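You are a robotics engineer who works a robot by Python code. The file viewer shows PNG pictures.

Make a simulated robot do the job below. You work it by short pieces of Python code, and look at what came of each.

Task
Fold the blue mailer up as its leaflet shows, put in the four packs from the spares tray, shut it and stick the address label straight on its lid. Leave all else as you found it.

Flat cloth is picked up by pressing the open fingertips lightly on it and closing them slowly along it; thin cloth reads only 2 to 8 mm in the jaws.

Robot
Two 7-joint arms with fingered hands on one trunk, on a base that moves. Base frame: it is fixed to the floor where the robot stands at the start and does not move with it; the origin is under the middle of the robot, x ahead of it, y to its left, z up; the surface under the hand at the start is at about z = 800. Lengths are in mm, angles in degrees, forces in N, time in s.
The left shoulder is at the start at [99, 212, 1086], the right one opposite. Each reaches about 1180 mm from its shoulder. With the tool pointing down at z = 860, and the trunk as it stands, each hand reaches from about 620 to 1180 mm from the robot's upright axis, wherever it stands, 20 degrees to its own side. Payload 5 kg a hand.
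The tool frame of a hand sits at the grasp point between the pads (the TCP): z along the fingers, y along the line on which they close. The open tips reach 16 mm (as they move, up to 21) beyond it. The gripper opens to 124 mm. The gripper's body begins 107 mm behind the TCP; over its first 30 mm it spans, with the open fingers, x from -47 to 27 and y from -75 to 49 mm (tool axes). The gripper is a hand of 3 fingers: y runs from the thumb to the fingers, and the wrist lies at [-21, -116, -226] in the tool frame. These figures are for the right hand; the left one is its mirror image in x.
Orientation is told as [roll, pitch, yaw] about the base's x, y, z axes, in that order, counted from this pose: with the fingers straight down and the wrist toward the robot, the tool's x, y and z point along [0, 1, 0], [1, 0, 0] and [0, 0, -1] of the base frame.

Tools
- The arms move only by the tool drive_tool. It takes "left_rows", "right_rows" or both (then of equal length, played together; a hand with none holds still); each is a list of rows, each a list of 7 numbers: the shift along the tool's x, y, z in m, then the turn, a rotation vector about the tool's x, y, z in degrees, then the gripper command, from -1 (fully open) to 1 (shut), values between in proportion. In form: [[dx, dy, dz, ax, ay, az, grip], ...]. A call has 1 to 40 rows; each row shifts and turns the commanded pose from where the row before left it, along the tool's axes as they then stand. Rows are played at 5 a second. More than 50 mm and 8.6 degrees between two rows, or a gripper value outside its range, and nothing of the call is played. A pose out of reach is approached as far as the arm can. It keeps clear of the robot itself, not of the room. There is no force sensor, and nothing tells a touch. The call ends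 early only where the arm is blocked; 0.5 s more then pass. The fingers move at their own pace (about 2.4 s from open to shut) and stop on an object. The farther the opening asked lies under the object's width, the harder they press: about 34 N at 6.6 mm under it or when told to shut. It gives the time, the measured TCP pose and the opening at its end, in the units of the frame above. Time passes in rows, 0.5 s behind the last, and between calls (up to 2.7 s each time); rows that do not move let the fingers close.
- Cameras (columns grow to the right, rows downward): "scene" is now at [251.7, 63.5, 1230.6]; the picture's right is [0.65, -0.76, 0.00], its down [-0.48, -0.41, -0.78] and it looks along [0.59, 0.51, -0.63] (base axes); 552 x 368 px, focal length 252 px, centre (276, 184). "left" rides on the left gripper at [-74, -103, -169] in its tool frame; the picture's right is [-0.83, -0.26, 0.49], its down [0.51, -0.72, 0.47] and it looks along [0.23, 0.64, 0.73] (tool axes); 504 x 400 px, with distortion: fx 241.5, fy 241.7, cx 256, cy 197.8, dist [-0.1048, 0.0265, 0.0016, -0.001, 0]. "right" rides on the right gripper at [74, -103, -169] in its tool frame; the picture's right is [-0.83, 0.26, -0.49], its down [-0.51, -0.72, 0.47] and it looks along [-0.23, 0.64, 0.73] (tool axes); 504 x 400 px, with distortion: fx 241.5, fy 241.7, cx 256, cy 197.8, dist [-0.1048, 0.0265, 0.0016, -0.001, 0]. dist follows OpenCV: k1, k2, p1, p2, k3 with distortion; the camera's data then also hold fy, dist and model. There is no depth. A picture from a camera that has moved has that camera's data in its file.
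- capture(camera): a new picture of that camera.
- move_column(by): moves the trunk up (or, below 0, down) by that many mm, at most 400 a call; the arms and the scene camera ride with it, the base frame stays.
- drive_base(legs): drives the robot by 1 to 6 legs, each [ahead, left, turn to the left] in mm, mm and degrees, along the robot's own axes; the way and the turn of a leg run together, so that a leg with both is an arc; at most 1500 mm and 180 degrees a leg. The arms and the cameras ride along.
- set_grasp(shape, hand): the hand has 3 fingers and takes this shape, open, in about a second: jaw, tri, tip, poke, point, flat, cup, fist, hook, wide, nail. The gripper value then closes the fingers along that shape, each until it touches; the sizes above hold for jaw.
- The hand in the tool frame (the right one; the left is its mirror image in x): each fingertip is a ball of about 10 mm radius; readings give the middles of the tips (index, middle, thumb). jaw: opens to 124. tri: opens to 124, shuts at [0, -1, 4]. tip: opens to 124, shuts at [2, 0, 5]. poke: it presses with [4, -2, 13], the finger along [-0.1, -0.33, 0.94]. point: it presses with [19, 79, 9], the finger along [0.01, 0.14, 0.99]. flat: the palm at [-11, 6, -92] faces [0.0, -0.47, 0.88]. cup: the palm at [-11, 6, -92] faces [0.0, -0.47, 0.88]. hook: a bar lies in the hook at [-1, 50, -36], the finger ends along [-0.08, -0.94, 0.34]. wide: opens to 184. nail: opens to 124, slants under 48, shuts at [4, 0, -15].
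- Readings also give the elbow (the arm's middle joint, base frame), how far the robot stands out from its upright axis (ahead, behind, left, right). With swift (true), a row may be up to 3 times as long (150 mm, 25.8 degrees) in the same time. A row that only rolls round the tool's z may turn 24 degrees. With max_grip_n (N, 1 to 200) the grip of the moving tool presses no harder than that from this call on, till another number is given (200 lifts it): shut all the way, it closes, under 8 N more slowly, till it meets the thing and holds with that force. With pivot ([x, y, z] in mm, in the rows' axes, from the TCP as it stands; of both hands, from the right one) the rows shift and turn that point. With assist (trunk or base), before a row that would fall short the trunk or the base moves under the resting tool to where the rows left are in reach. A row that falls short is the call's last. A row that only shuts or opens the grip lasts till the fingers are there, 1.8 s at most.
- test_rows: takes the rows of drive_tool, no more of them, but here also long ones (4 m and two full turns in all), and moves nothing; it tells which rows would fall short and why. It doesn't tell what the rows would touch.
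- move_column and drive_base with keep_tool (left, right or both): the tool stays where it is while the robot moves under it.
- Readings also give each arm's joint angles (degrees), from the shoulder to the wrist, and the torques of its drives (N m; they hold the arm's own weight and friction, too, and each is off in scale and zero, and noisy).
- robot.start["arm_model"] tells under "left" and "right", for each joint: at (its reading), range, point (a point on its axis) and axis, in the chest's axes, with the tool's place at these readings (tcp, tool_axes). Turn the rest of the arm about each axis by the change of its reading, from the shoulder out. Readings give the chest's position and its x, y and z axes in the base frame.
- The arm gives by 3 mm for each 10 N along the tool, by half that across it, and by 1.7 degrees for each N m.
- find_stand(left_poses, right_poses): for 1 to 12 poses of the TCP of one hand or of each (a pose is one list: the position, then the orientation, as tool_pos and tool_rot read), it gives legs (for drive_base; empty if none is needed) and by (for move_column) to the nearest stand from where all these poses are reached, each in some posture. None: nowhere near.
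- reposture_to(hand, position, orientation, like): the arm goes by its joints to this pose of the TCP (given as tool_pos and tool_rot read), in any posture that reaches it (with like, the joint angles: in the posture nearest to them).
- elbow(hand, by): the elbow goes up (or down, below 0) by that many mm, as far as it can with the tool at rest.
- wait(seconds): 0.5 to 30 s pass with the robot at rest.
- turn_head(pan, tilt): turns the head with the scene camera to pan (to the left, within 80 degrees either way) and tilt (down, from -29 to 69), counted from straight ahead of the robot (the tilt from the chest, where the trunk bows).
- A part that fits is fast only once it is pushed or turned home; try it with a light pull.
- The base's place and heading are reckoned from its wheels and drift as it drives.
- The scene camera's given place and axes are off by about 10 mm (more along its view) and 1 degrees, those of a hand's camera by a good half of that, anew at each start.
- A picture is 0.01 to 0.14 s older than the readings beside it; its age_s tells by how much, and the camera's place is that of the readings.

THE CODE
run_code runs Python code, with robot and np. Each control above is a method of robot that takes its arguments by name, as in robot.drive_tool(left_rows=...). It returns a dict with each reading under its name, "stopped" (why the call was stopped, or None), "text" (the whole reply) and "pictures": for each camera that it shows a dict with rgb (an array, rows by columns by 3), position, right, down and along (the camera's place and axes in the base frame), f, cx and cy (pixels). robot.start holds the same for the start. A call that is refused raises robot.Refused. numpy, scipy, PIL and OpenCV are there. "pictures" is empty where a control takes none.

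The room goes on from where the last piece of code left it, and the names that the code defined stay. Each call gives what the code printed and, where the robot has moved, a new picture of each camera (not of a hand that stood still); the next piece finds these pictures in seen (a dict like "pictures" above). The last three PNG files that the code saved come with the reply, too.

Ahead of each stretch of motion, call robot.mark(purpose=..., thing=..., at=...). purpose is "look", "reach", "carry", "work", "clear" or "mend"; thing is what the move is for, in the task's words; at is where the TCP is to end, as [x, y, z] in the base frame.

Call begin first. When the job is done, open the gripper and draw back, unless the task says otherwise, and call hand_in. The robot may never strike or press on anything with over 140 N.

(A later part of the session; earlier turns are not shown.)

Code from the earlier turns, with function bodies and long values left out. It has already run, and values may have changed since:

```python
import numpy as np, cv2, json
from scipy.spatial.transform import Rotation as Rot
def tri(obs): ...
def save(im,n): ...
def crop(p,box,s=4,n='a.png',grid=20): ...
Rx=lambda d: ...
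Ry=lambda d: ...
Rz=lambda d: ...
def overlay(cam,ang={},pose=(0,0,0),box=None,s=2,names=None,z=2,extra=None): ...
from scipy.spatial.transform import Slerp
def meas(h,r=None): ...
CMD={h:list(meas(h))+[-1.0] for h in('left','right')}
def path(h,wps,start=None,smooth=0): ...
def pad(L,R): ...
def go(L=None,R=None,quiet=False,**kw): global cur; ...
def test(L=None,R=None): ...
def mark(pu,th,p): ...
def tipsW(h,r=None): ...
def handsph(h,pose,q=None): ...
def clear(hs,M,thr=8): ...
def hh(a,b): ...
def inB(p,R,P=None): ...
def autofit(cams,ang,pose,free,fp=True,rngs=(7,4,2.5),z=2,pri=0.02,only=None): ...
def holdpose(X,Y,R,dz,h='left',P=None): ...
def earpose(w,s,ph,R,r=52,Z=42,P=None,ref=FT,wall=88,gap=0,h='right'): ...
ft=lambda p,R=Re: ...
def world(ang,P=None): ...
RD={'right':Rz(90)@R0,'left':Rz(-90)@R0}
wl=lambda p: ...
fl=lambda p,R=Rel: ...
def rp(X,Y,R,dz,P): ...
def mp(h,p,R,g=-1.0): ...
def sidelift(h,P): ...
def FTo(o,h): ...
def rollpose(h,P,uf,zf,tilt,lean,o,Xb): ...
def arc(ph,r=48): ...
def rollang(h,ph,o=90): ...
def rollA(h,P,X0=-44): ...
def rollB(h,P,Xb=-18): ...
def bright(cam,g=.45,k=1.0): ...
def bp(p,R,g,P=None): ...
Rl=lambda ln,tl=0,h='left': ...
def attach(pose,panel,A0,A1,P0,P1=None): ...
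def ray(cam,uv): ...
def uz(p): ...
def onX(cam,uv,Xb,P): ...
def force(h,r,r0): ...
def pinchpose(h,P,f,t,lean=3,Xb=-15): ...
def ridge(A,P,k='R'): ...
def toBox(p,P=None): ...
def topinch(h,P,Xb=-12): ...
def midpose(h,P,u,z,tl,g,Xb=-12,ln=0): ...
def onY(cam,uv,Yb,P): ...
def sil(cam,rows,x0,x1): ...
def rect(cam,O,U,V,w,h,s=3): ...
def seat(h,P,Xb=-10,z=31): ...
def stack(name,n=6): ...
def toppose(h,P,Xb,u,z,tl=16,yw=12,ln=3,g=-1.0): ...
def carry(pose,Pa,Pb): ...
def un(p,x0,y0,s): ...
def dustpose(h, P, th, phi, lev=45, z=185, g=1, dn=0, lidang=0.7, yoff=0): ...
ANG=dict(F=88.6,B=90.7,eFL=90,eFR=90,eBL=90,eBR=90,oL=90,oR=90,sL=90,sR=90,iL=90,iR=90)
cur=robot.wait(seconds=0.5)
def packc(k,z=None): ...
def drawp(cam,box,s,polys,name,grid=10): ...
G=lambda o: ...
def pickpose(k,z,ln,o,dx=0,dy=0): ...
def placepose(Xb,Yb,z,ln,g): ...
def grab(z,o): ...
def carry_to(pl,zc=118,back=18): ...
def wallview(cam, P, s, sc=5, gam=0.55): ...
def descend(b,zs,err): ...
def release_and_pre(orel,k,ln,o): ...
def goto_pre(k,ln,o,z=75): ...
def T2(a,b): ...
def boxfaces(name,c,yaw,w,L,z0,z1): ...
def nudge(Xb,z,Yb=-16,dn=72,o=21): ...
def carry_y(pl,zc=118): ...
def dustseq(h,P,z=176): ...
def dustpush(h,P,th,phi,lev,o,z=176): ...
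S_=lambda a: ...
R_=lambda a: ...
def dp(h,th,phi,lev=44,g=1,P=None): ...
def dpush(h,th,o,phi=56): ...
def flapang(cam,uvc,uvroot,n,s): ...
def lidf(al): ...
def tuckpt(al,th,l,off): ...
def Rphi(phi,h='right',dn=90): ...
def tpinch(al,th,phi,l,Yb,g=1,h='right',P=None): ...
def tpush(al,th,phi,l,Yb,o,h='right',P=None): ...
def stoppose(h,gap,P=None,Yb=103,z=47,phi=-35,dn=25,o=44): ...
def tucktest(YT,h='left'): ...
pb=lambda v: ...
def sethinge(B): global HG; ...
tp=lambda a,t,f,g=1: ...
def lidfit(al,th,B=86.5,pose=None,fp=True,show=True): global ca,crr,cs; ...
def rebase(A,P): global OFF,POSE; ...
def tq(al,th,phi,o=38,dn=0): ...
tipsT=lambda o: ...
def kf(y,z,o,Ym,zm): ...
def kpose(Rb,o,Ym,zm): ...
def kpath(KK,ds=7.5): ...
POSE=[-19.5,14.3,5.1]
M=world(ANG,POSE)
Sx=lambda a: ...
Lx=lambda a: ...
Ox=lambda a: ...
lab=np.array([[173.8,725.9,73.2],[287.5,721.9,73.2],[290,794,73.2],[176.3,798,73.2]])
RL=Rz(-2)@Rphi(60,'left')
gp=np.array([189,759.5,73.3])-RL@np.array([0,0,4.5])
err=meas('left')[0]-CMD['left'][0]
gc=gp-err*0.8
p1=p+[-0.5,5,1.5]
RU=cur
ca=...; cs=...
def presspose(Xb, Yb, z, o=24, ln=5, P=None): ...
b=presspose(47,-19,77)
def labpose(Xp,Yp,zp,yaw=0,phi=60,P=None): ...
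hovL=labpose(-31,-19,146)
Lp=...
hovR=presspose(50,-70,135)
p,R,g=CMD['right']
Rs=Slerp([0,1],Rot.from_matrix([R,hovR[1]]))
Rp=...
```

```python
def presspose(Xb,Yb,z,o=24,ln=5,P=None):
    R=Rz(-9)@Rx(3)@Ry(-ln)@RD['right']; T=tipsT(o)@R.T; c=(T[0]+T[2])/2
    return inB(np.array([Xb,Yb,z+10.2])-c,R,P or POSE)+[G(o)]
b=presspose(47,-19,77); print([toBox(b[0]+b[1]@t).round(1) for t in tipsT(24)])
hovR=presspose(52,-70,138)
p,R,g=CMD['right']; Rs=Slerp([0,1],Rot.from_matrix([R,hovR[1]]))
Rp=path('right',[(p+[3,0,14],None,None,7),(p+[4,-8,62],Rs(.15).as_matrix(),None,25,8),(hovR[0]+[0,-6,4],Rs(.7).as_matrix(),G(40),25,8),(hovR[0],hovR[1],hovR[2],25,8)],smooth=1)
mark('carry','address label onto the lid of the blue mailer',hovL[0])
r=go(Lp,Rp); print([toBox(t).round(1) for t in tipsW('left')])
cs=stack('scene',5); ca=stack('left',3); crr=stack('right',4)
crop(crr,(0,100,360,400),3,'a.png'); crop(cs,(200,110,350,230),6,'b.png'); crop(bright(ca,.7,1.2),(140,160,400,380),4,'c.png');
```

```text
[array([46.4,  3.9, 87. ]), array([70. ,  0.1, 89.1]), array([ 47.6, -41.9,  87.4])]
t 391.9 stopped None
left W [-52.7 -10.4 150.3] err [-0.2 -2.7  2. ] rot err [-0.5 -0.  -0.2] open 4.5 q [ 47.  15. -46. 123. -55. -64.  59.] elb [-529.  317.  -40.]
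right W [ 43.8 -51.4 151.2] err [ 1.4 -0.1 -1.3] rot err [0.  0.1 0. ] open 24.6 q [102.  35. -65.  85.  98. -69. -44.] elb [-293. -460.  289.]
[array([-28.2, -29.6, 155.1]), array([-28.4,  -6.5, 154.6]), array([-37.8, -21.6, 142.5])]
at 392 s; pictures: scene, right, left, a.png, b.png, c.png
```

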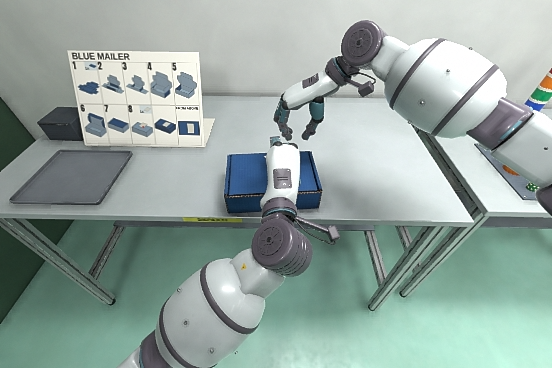

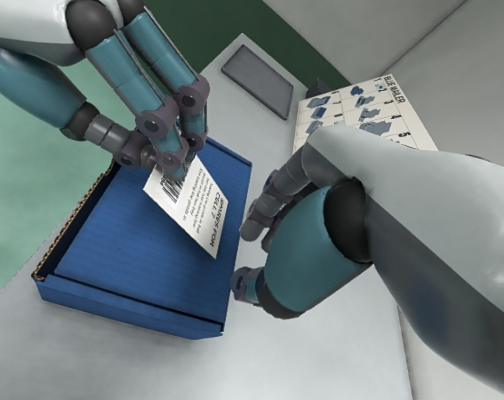

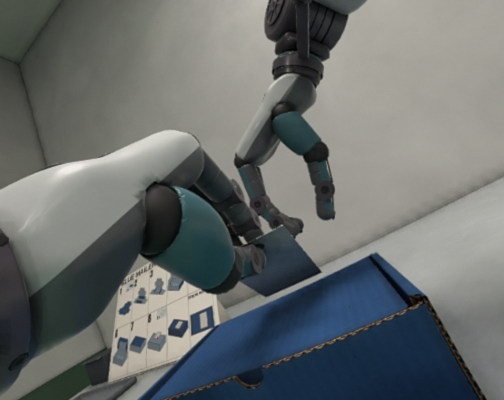

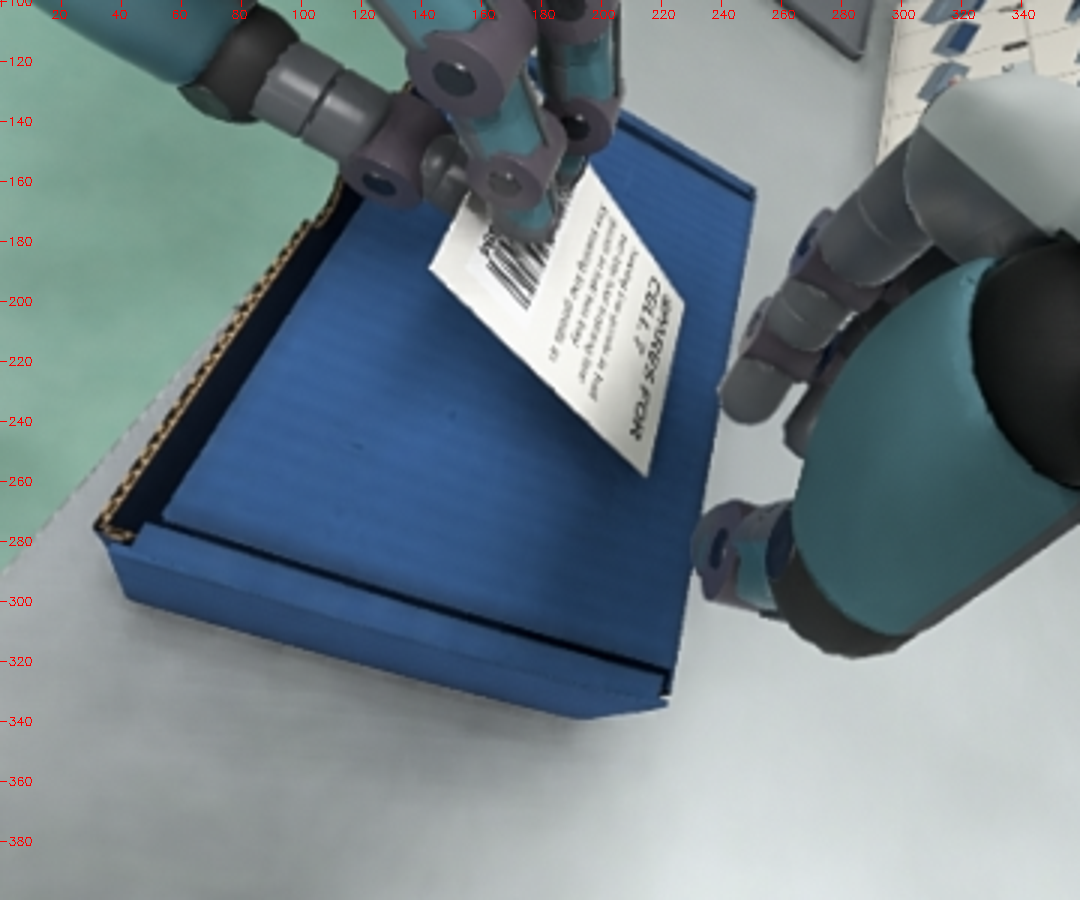

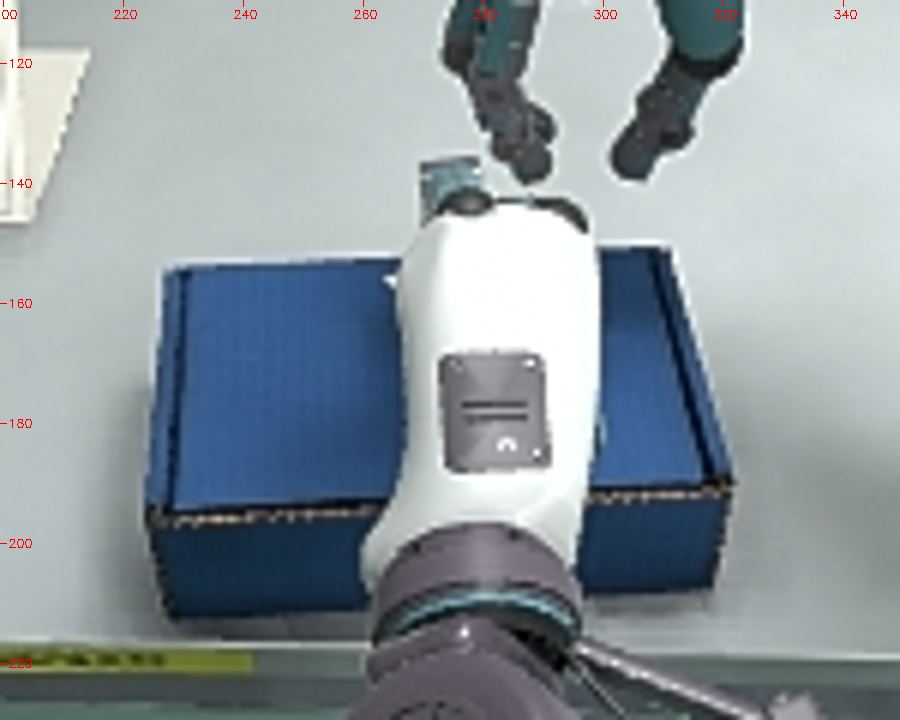

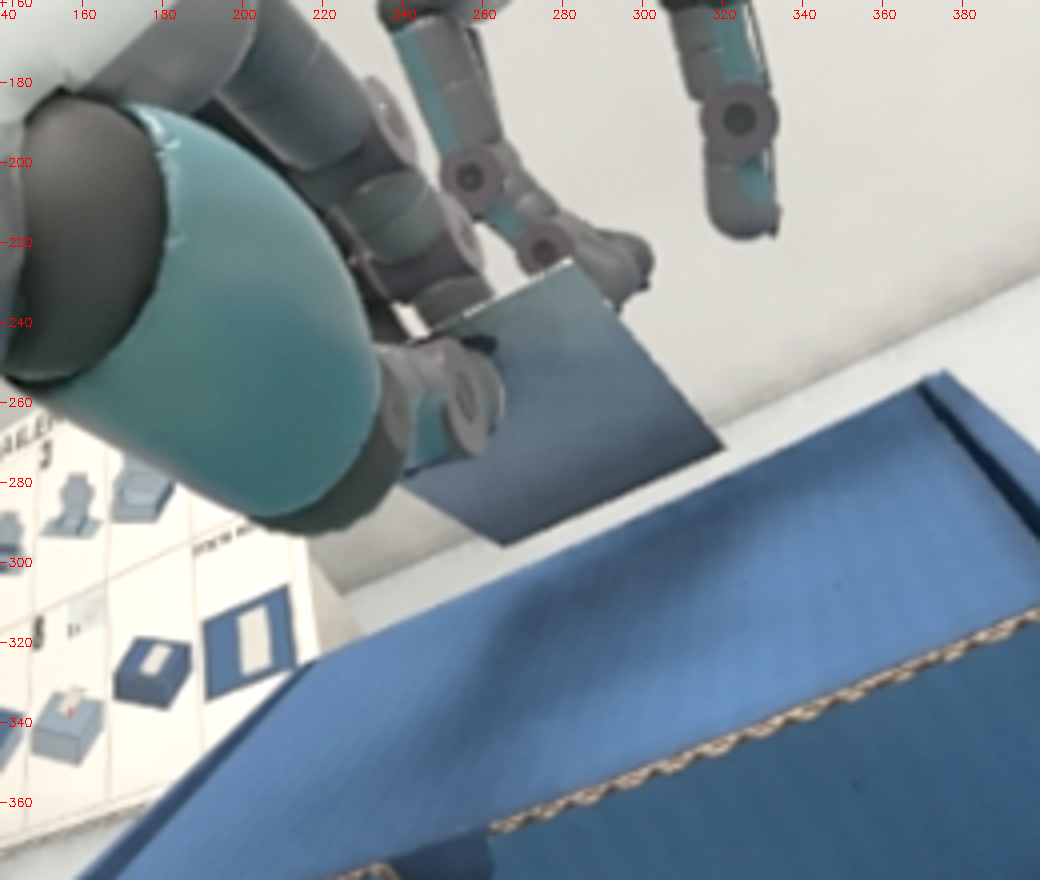

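```python
crop(crr,(125,140,245,270),8,'a.png',grid=10)
Rr=lambda a:(crr,un(a,0,100,3)); Ll=lambda a:(ca,un(a,140,160,4)); Ss=lambda a:(cs,un(a,200,110,6))
pts={}
for nme,ob in {'lab fr':[Rr((428,268)),Ll((572,258))],'lab br':[Rr((647,478)),Ll((727,449))],'lab bl':[Rr((686,304)),Ll((504,548))],
  'lid br':[Rr((668,670)),Ll((918,386)),Ss((655,249))],'lid bl':[Rr((751,200)),Ll((312,664)),Ss((190,268))],'lid fr':[Rr((162,518)),Ss((705,482))]}.items():
    X,e=tri(ob); pts[nme]=toBox(X); print(nme,pts[nme].round(1),np.round(e,1).tolist())
d1=pts['lab br']-pts['lab fr']; d2=pts['lab bl']-pts['lab br']; print(np.linalg.norm(d1),np.linalg.norm(d2),'yaw',np.degrees(np.arctan2(d1[1],d1[0])),np.degrees(np.arctan2(-d2[0],d2[1])),'pitch',np.degrees(np.arctan2(-d1[2],d1[0])),'roll',np.degrees(np.arctan2(d2[2],d2[1])))
d3=pts['lid bl']-pts['lid br']; d4=pts['lid br']-pts['lid fr']; print('lid yaw',np.degrees(np.arctan2(-d3[0],d3[1])),np.degrees(np.arctan2(d4[1],d4[0])))
A2,P2=autofit([cs,crr,ca],{**ANG,'B':87,'F':86,'lid':95},POSE,['B','F','lid'])
save(overlay(crr,A2,P2,(0,100,360,400),3,names=['lid','F','B','sR','sL','oR']),'b.png')
```

```text
lab fr [-43.9 -59.2 153.6] [[0.0, -0.1], [0.1, -0.0]]
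lab br [ 50.1 -56.1  88.3] [[0.1, -0.2], [0.2, -0.0]]
lab bl [48.9 19.6 90.2] [[-0.2, 0.7], [-0.7, -0.1]]
lid br [  77.1 -113.5   76.2] [[-0.4, 1.2], [-0.2, -0.8], [-0.5, 0.2]]
lid bl [ 77.2 115.4  75.9] [[-0.1, 0.5], [-0.1, -1.0], [-0.3, 0.4]]
lid fr [ -75.8 -111.4   70.9] [[0.1, -0.1], [0.0, 0.0]]
114.54624299681728 75.75309463011047 yaw 1.8938518685701293 0.9146437987258718 pitch 34.81614316229152 roll 1.4960188203828635
lid yaw -0.0170442052362369 -0.7828121695384531
n [239, 172, 201] med 0.28 [-21.79  14.71   4.81] {'B': 88.0, 'F': 88.3, 'lid': 93.3}
at 392 s; pictures: a.png, b.png
```

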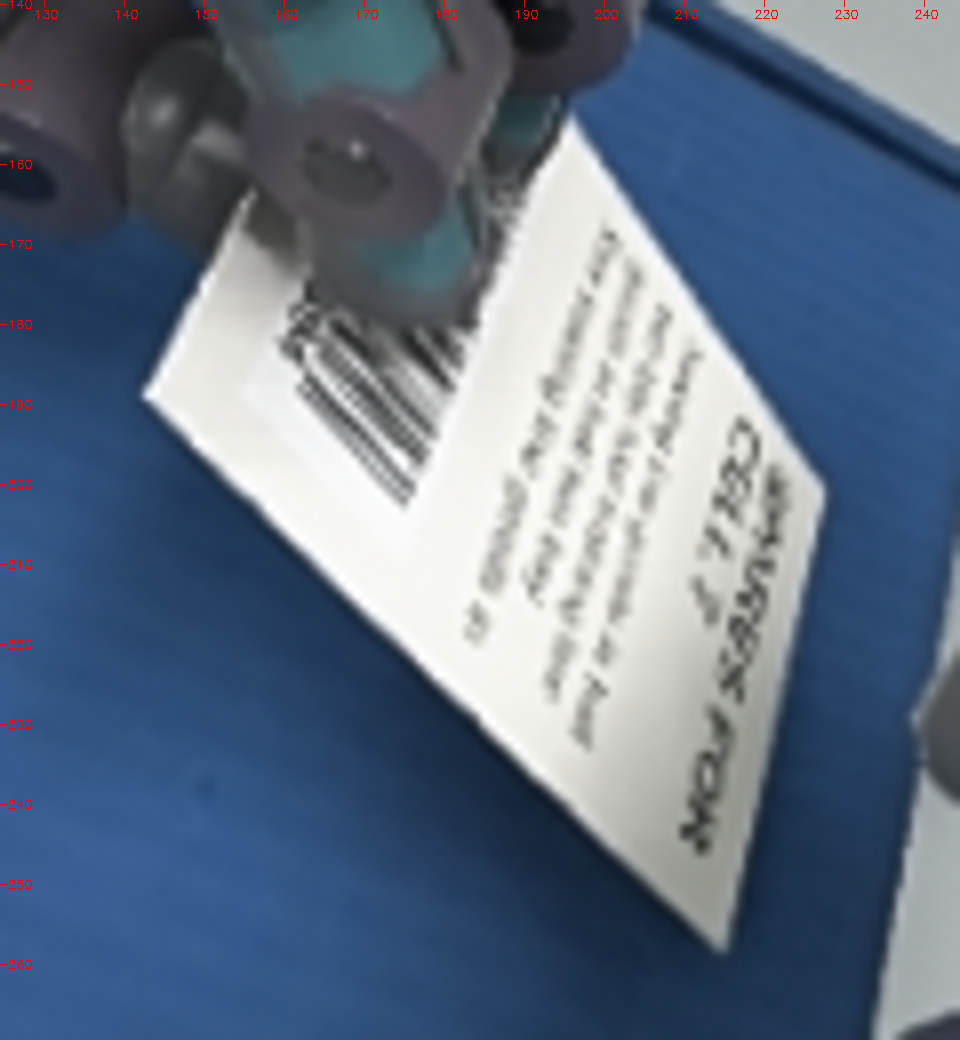

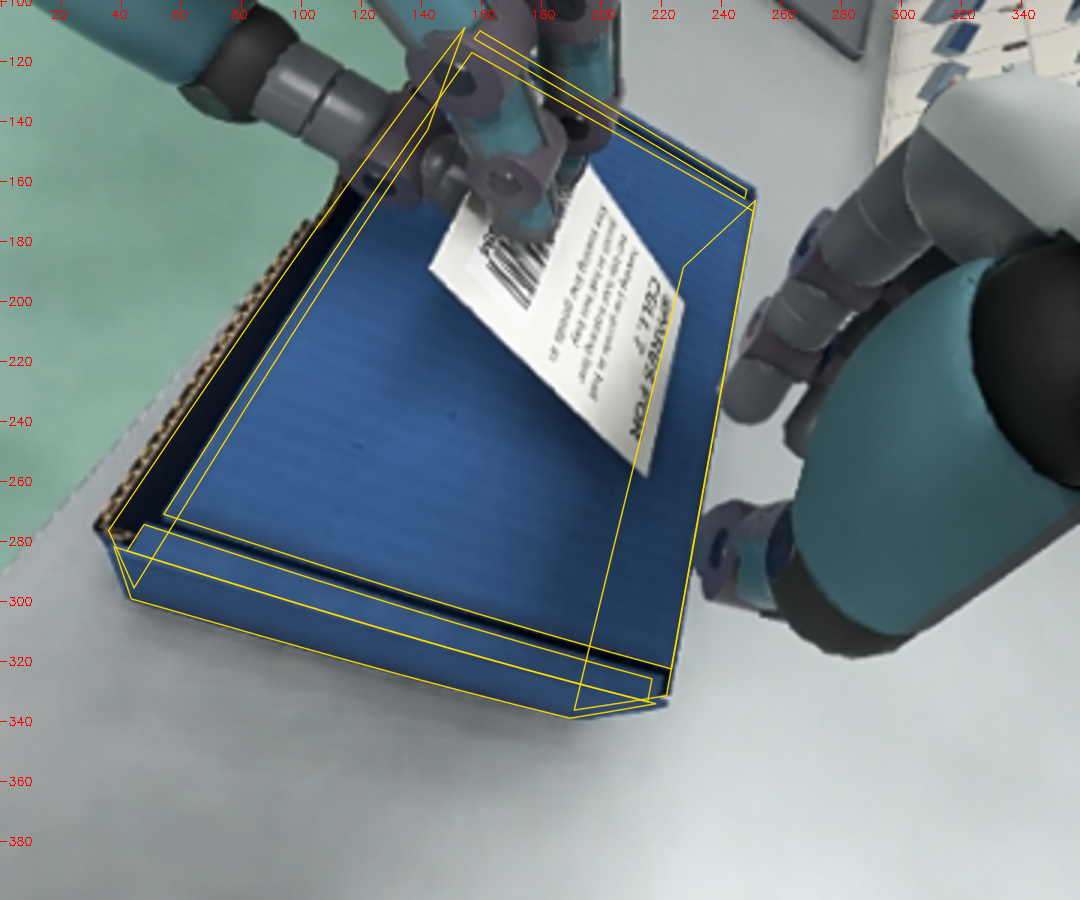

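```python
RBx=Rz(POSE[2]); p,R,g=CMD['left']; E0=inB(np.array([49.5,-18.2,89.2]),np.eye(3),POSE)[0]
def lp(dX,dz,u=1):
    Q=Rz(-1.2*u); return [E0+Q@(p-E0)+RBx@np.array([dX,0,dz]),Q@R,1]
Lr=102.0
def arc(zp): return lp(58.7-np.sqrt(Lr**2-(zp-75.4)**2)-(-34.0),zp-147.6)
Lp=[lp(6,-4,.6),lp(9.2,-10),lp(9.2,-13.5)]+[arc(z) for z in (127,119,112,107,103.5)]
print([toBox(b[0]).round(1) for b in Lp])
hov2=presspose(48,-19,100)
Rp=path('right',[(presspose(54,-40,132)[0],hov2[1],None,16),(presspose(50,-19,118)[0],None,None,9),(hov2[0],None,None,6)],smooth=1)
print(len(Lp),len(Rp))
mark('carry','address label onto the lid of the blue mailer',Lp[-1][0])
r=go(Lp,Rp); print([toBox(t).round(1) for t in tipsW('left')],[toBox(t).round(1) for t in tipsW('right')])
cs=stack('scene',3); ca=stack('left',3); crr=stack('right',4)
crop(crr,(0,80,360,380),3,'a.png'); crop(bright(ca,.7,1.2),(160,140,420,360),4,'c.png');
save(rect(crr,inB(np.array([95,125,75.4]),np.eye(3),POSE)[0],RBx@np.array([0,-1,0.]),RBx@np.array([-1,0,0.]),260,190,4),'b.png')
```

```text
[array([-28.9, -17.9, 144.2]), array([-25.7, -17.2, 138.2]), array([-25.7, -17.2, 134.8]), array([-30.2, -17.2, 127.6]), array([-34.4, -17.2, 119.6]), array([-37.4, -17.2, 112.6]), array([-39.2, -17.2, 107.6]), array([-40.2, -17.2, 104.2])]
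8 9
t 394.5 stopped None
left W [-58.2  -9.6 103.8] err [-0.2 -3.1 -0.4] rot err [-0.5 -0.  -0.1] open 3.9 q [ 44.  18. -47. 121. -59. -60.  65.] elb [-551.  332.  -46.]
right W [ 33.6  -1.  114. ] err [-0.2 -0.2 -0.5] rot err [-0.1  0.2  0. ] open 24.6 q [100.  32. -68.  86.  94. -66. -42.] elb [-288. -439.  271.]
[array([-34.6, -29. , 108.1]), array([-33.5,  -5.3, 108.1]), array([-44. , -19.8,  94.1])] [array([ 47.7,   2.6, 108.8]), array([ 71.7,  -0.8, 111.4]), array([ 49. , -42.6, 110.5])]
at 395 s; pictures: scene, right, left, a.png, c.png, b.png
```

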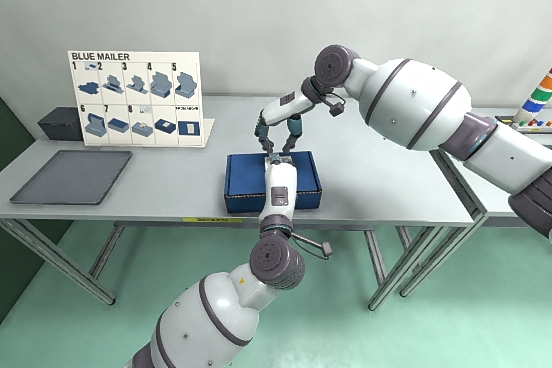

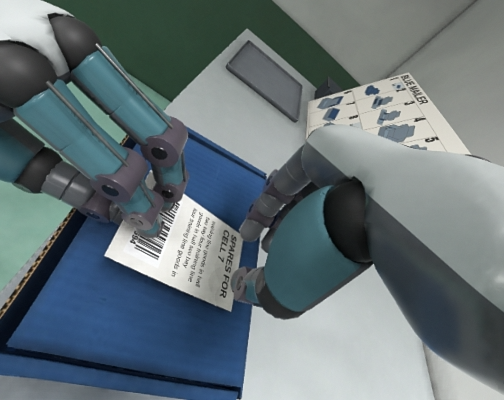

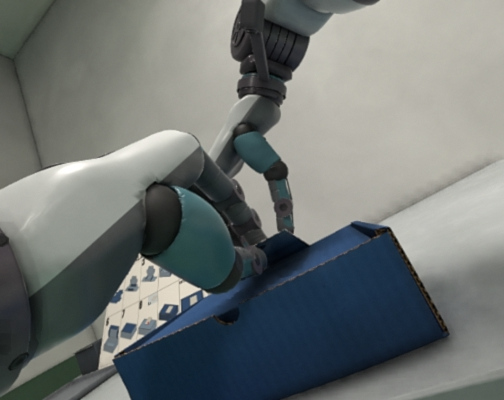

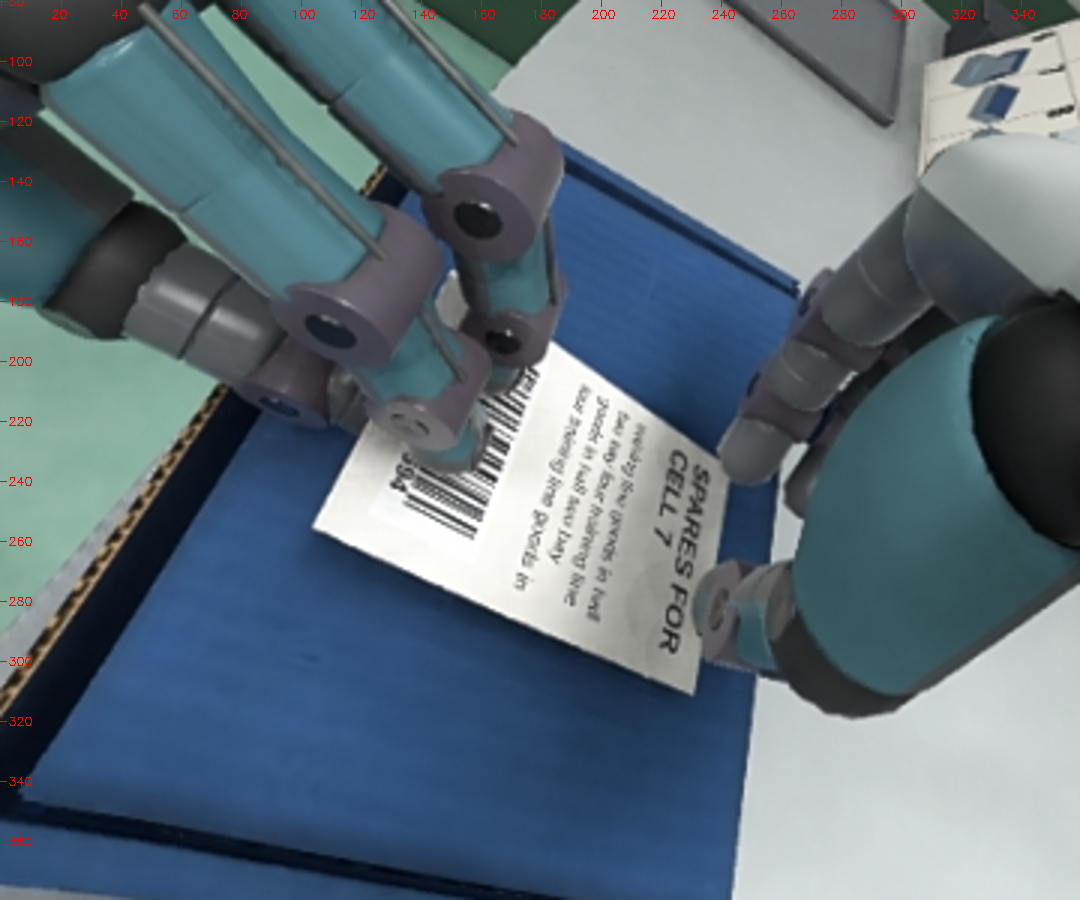

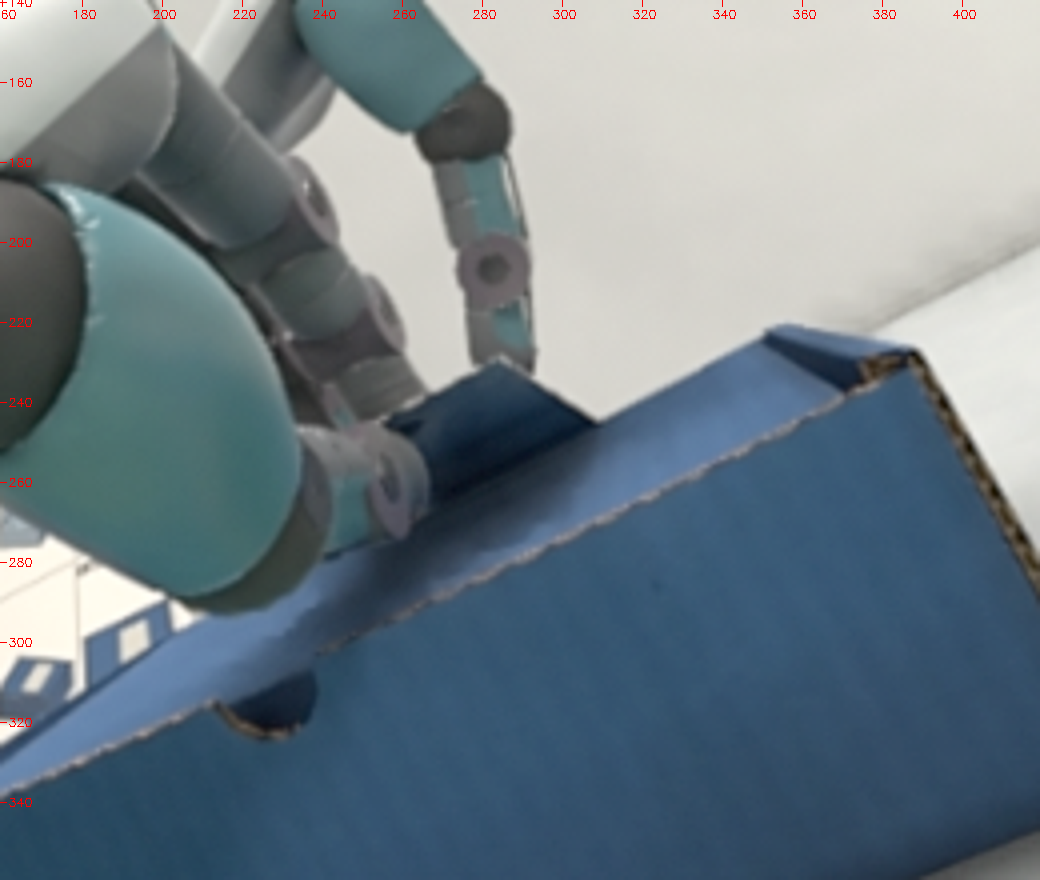

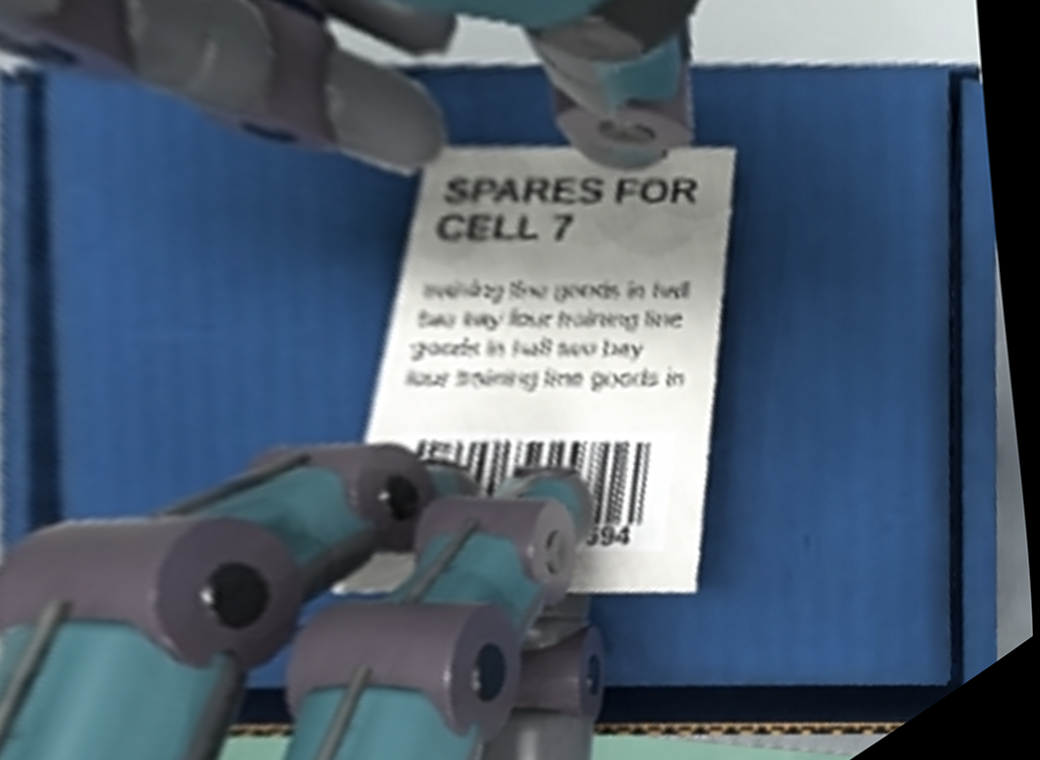

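```python
Rp=[presspose(48.5,-20,z) for z in (90,82,77,73.5)]
mark('work','address label',Rp[-1][0])
r=go(None,Rp); print([toBox(t).round(1) for t in tipsW('right')])
crr=stack('right',3); ca=stack('left',2)
top=lambda c:rect(c,inB(np.array([95,125,75.4]),np.eye(3),POSE)[0],RBx@np.array([0,-1,0.]),RBx@np.array([-1,0,0.]),260,190,4)
save(top(crr),'a.png'); crop(bright(ca,.7,1.2),(160,140,420,360),4,'c.png');
```

```text
t 395.7 stopped None
left W [-58.7  -9.6 103.6] err [-0.6 -3.2 -0.5] rot err [-0.5 -0.1 -0.4] open 3.6 q [ 44.  18. -47. 121. -59. -60.  65.] elb [-551.  332.  -46.]
right W [32.6 -0.6 97.2] err [-1.8  1.2  9.2] rot err [-0.4 -0.1 -0. ] open 23.5 q [ 99.  32. -68.  86.  93. -65. -42.] elb [-288. -438.  258.]
[array([46.7,  3. , 91.9]), array([70.7, -0.4, 94.6]), array([ 47.6, -41.4,  92.7])]
at 396 s; pictures: scene, right, a.png, c.png
```

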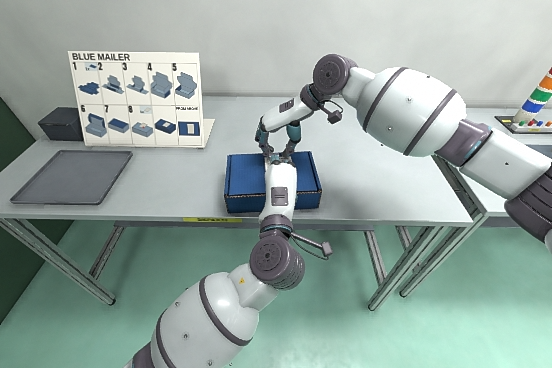

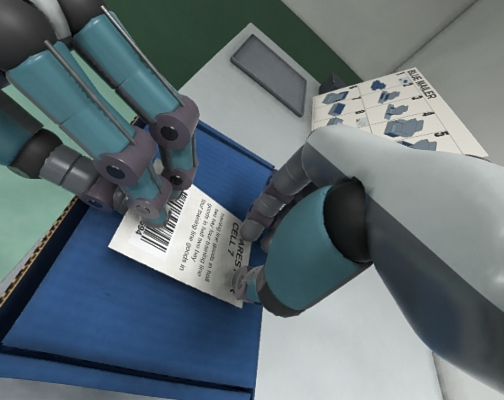

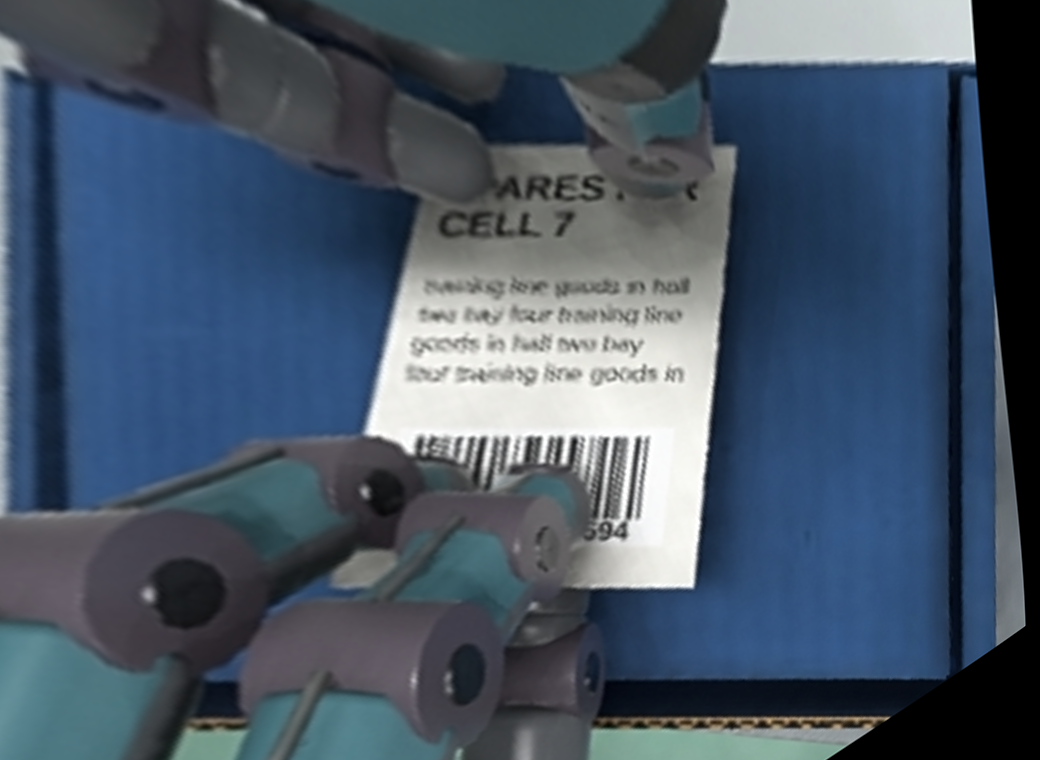

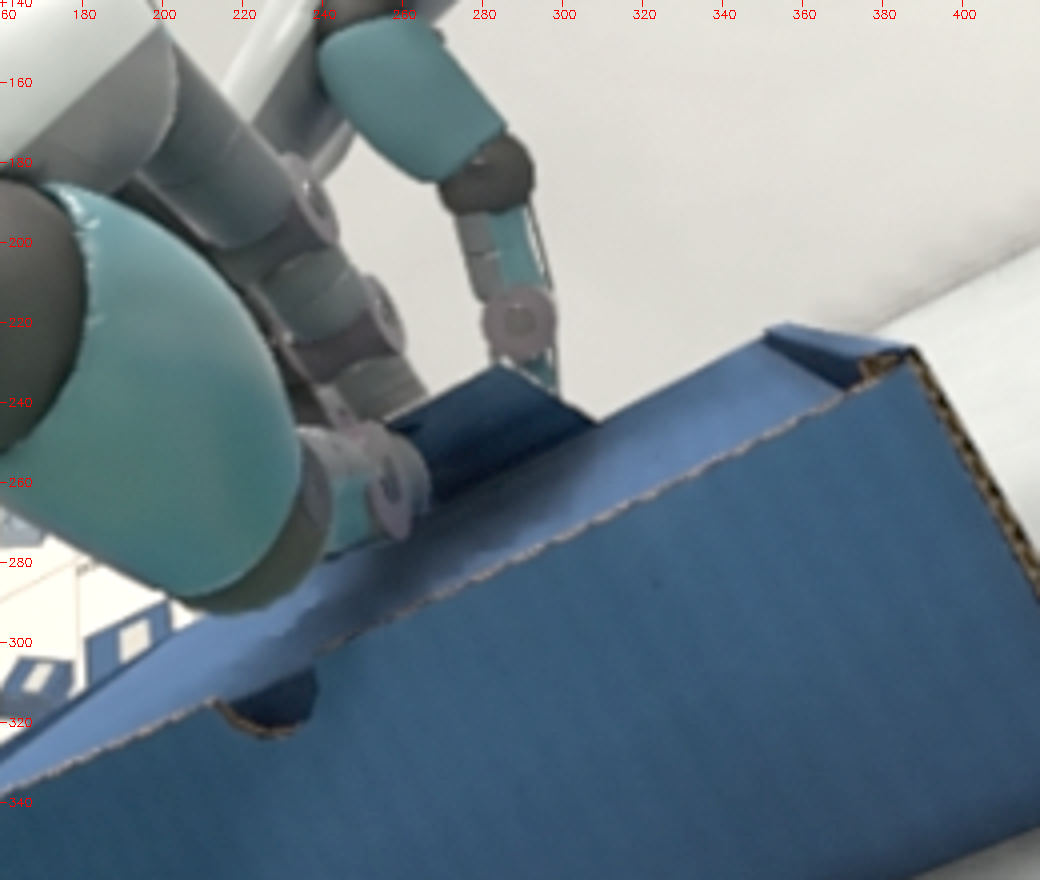

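```python
p,R,g=CMD['left']; ex=RBx@np.array([1.,0,0]); up=R[:,1]
Lp=[[p+up*3,R,G(10)],[p+up*7,R,G(16)],[p+up*8,R,G(16)],[p+up*8-ex*6,R,G(16)],[p+up*8-ex*14,R,G(16)],[p+up*8-ex*26,R,G(16)],[p+up*8-ex*45+[0,0,4],R,G(16)],[p+up*8-ex*68+[0,0,12],R,G(16)]]
mark('clear','address label',Lp[-1][0])
r=go(Lp); print([toBox(t).round(1) for t in tipsW('right')])
crr=stack('right',3); ca=stack('left',2); cs=stack('scene',3)
save(top(crr),'a.png'); crop(bright(ca,.7,1.2),(160,140,420,360),4,'c.png');
```

```text
t 397.8 stopped None
left W [-120.9  -13.   124.3] err [ 0.9 -0.8  1.2] rot err [-0.4  0.1 -0.2] open 18.7 q [ 40.  18. -49. 129. -61. -64.  61.] elb [-582.  332.  -52.]
right W [32.5 -0.7 93.3] err [-2.   1.1  5.3] rot err [-0.3  0.1  0. ] open 25.3 q [ 99.  32. -68.  86.  93. -65. -42.] elb [-286. -433.  258.]
[array([46.5,  3. , 88.1]), array([70.6, -0.4, 90.7]), array([ 46.1, -42.3,  88.4])]
at 398 s; pictures: scene, right, left, a.png, c.png
```

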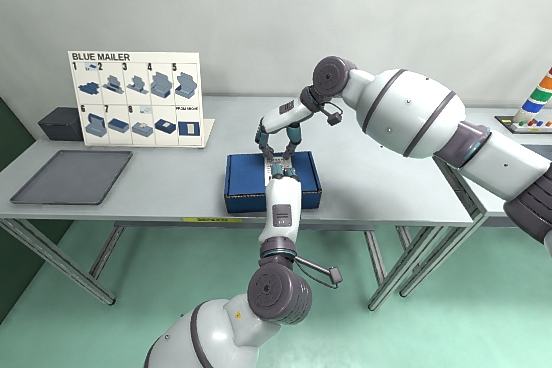

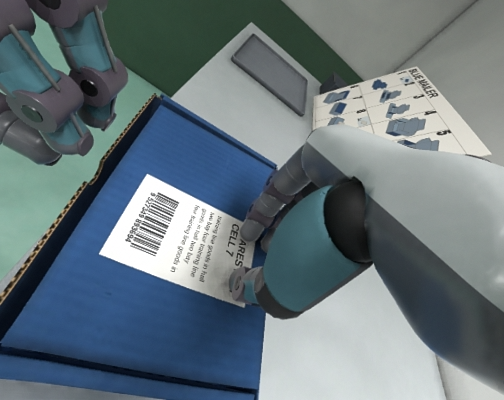

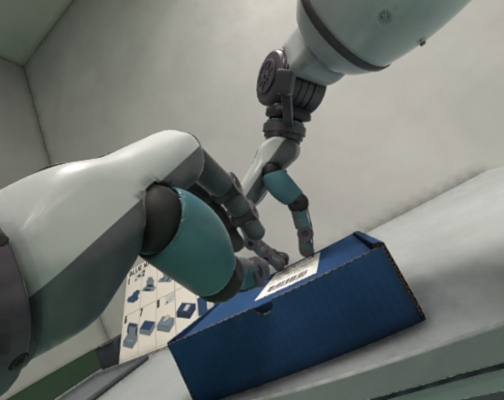

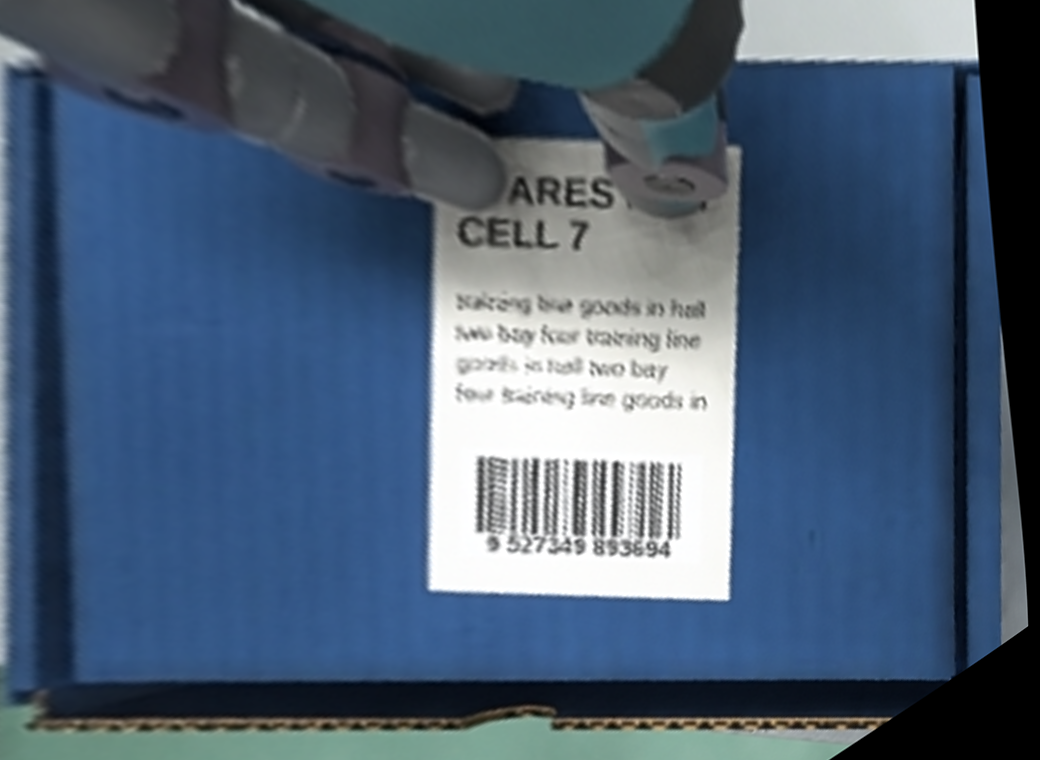

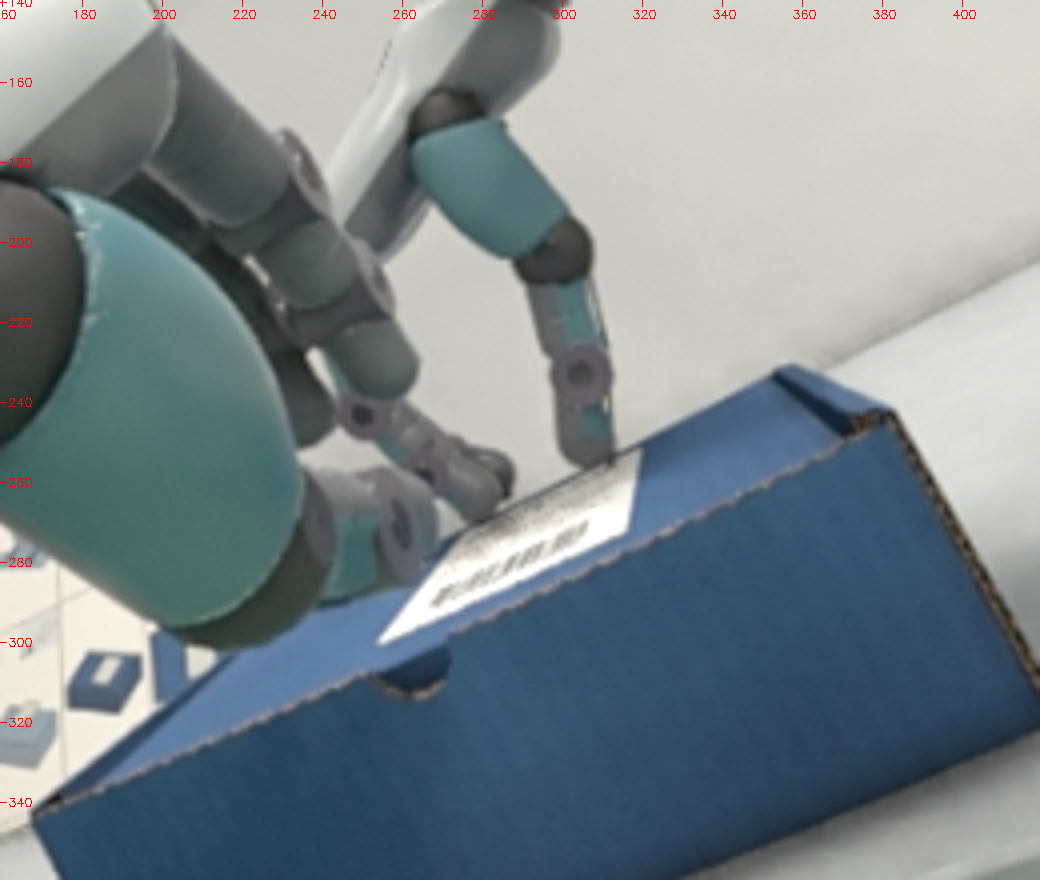

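```python
Rp=[presspose(48.5,-20,70)]*2+[presspose(x,-20,z) for x,z in [(48,78),(40,85),(15,85),(3,80),(3,73),(3,68),(3,68),(3,68),(3,76),(-6,84),(-30,84),(-41,79),(-41,72),(-41,66.5),(-41,66.5),(-41,66.5)]]
p,R,g=CMD['left']
Lp=path('left',[((-175,40,150),None,G(40),22),((-230,150,175),None,G(70),26)],smooth=1)
n,d=pad(Lp,Rp); print(min(float(hh(handsph('left',a),handsph('right',b)).split(':')[1]) for a,b in zip(d['left'],d['right']))); test(Lp,Rp)
mark('work','address label',Rp[-1][0])
r=go(Lp,Rp); print([toBox(t).round(1) for t in tipsW('right')])
crr=stack('right',3); cs=stack('scene',3)
save(top(crr),'a.png'); crop(cs,(200,120,350,230),6,'b.png');
```

```text
107.0
18 rows: left hand would fall short: row 6, 7, 8, 9 (row 6: joint 4 at its end (1 is at the shoulder); short by 5.0 mm and 0.0 degrees; the last pose is in reach with the trunk moved by 100.0 mm; with assist the robot looks for a place from which the rows are in reach)
left fingertips at the last pose, as now bent (base frame): [[376.0, 179.0, 989.0], [367.0, 202.0, 988.0], [354.0, 179.0, 957.0]]
right fingertips at the last pose, as now bent (base frame): [[564.0, 109.0, 877.0], [587.0, 115.0, 879.0], [583.0, 66.0, 876.0]]
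t 399.5 stopped None
left W [-194.6   80.4  157.2] err [ 35.4 -69.6 -17.8] rot err [-0.5 -0.1 -0.4] open 52.2 q [ 32.  30. -45. 144. -58. -66.  60.] elb [-644.  431.  -26.]
right W [-11.2  -6.3  95.7] err [43.5  3.5 14.7] rot err [-0.1  0.  -0.1] open 24.6 q [ 98.  36. -68.  94.  91. -63. -37.] elb [-307. -464.  257.]
[array([ 2.6,  1.3, 90.5]), array([26.6, -2.1, 93.2]), array([  3.1, -43.7,  89.8])]
at 399 s; pictures: scene, right, left, a.png, b.png
```

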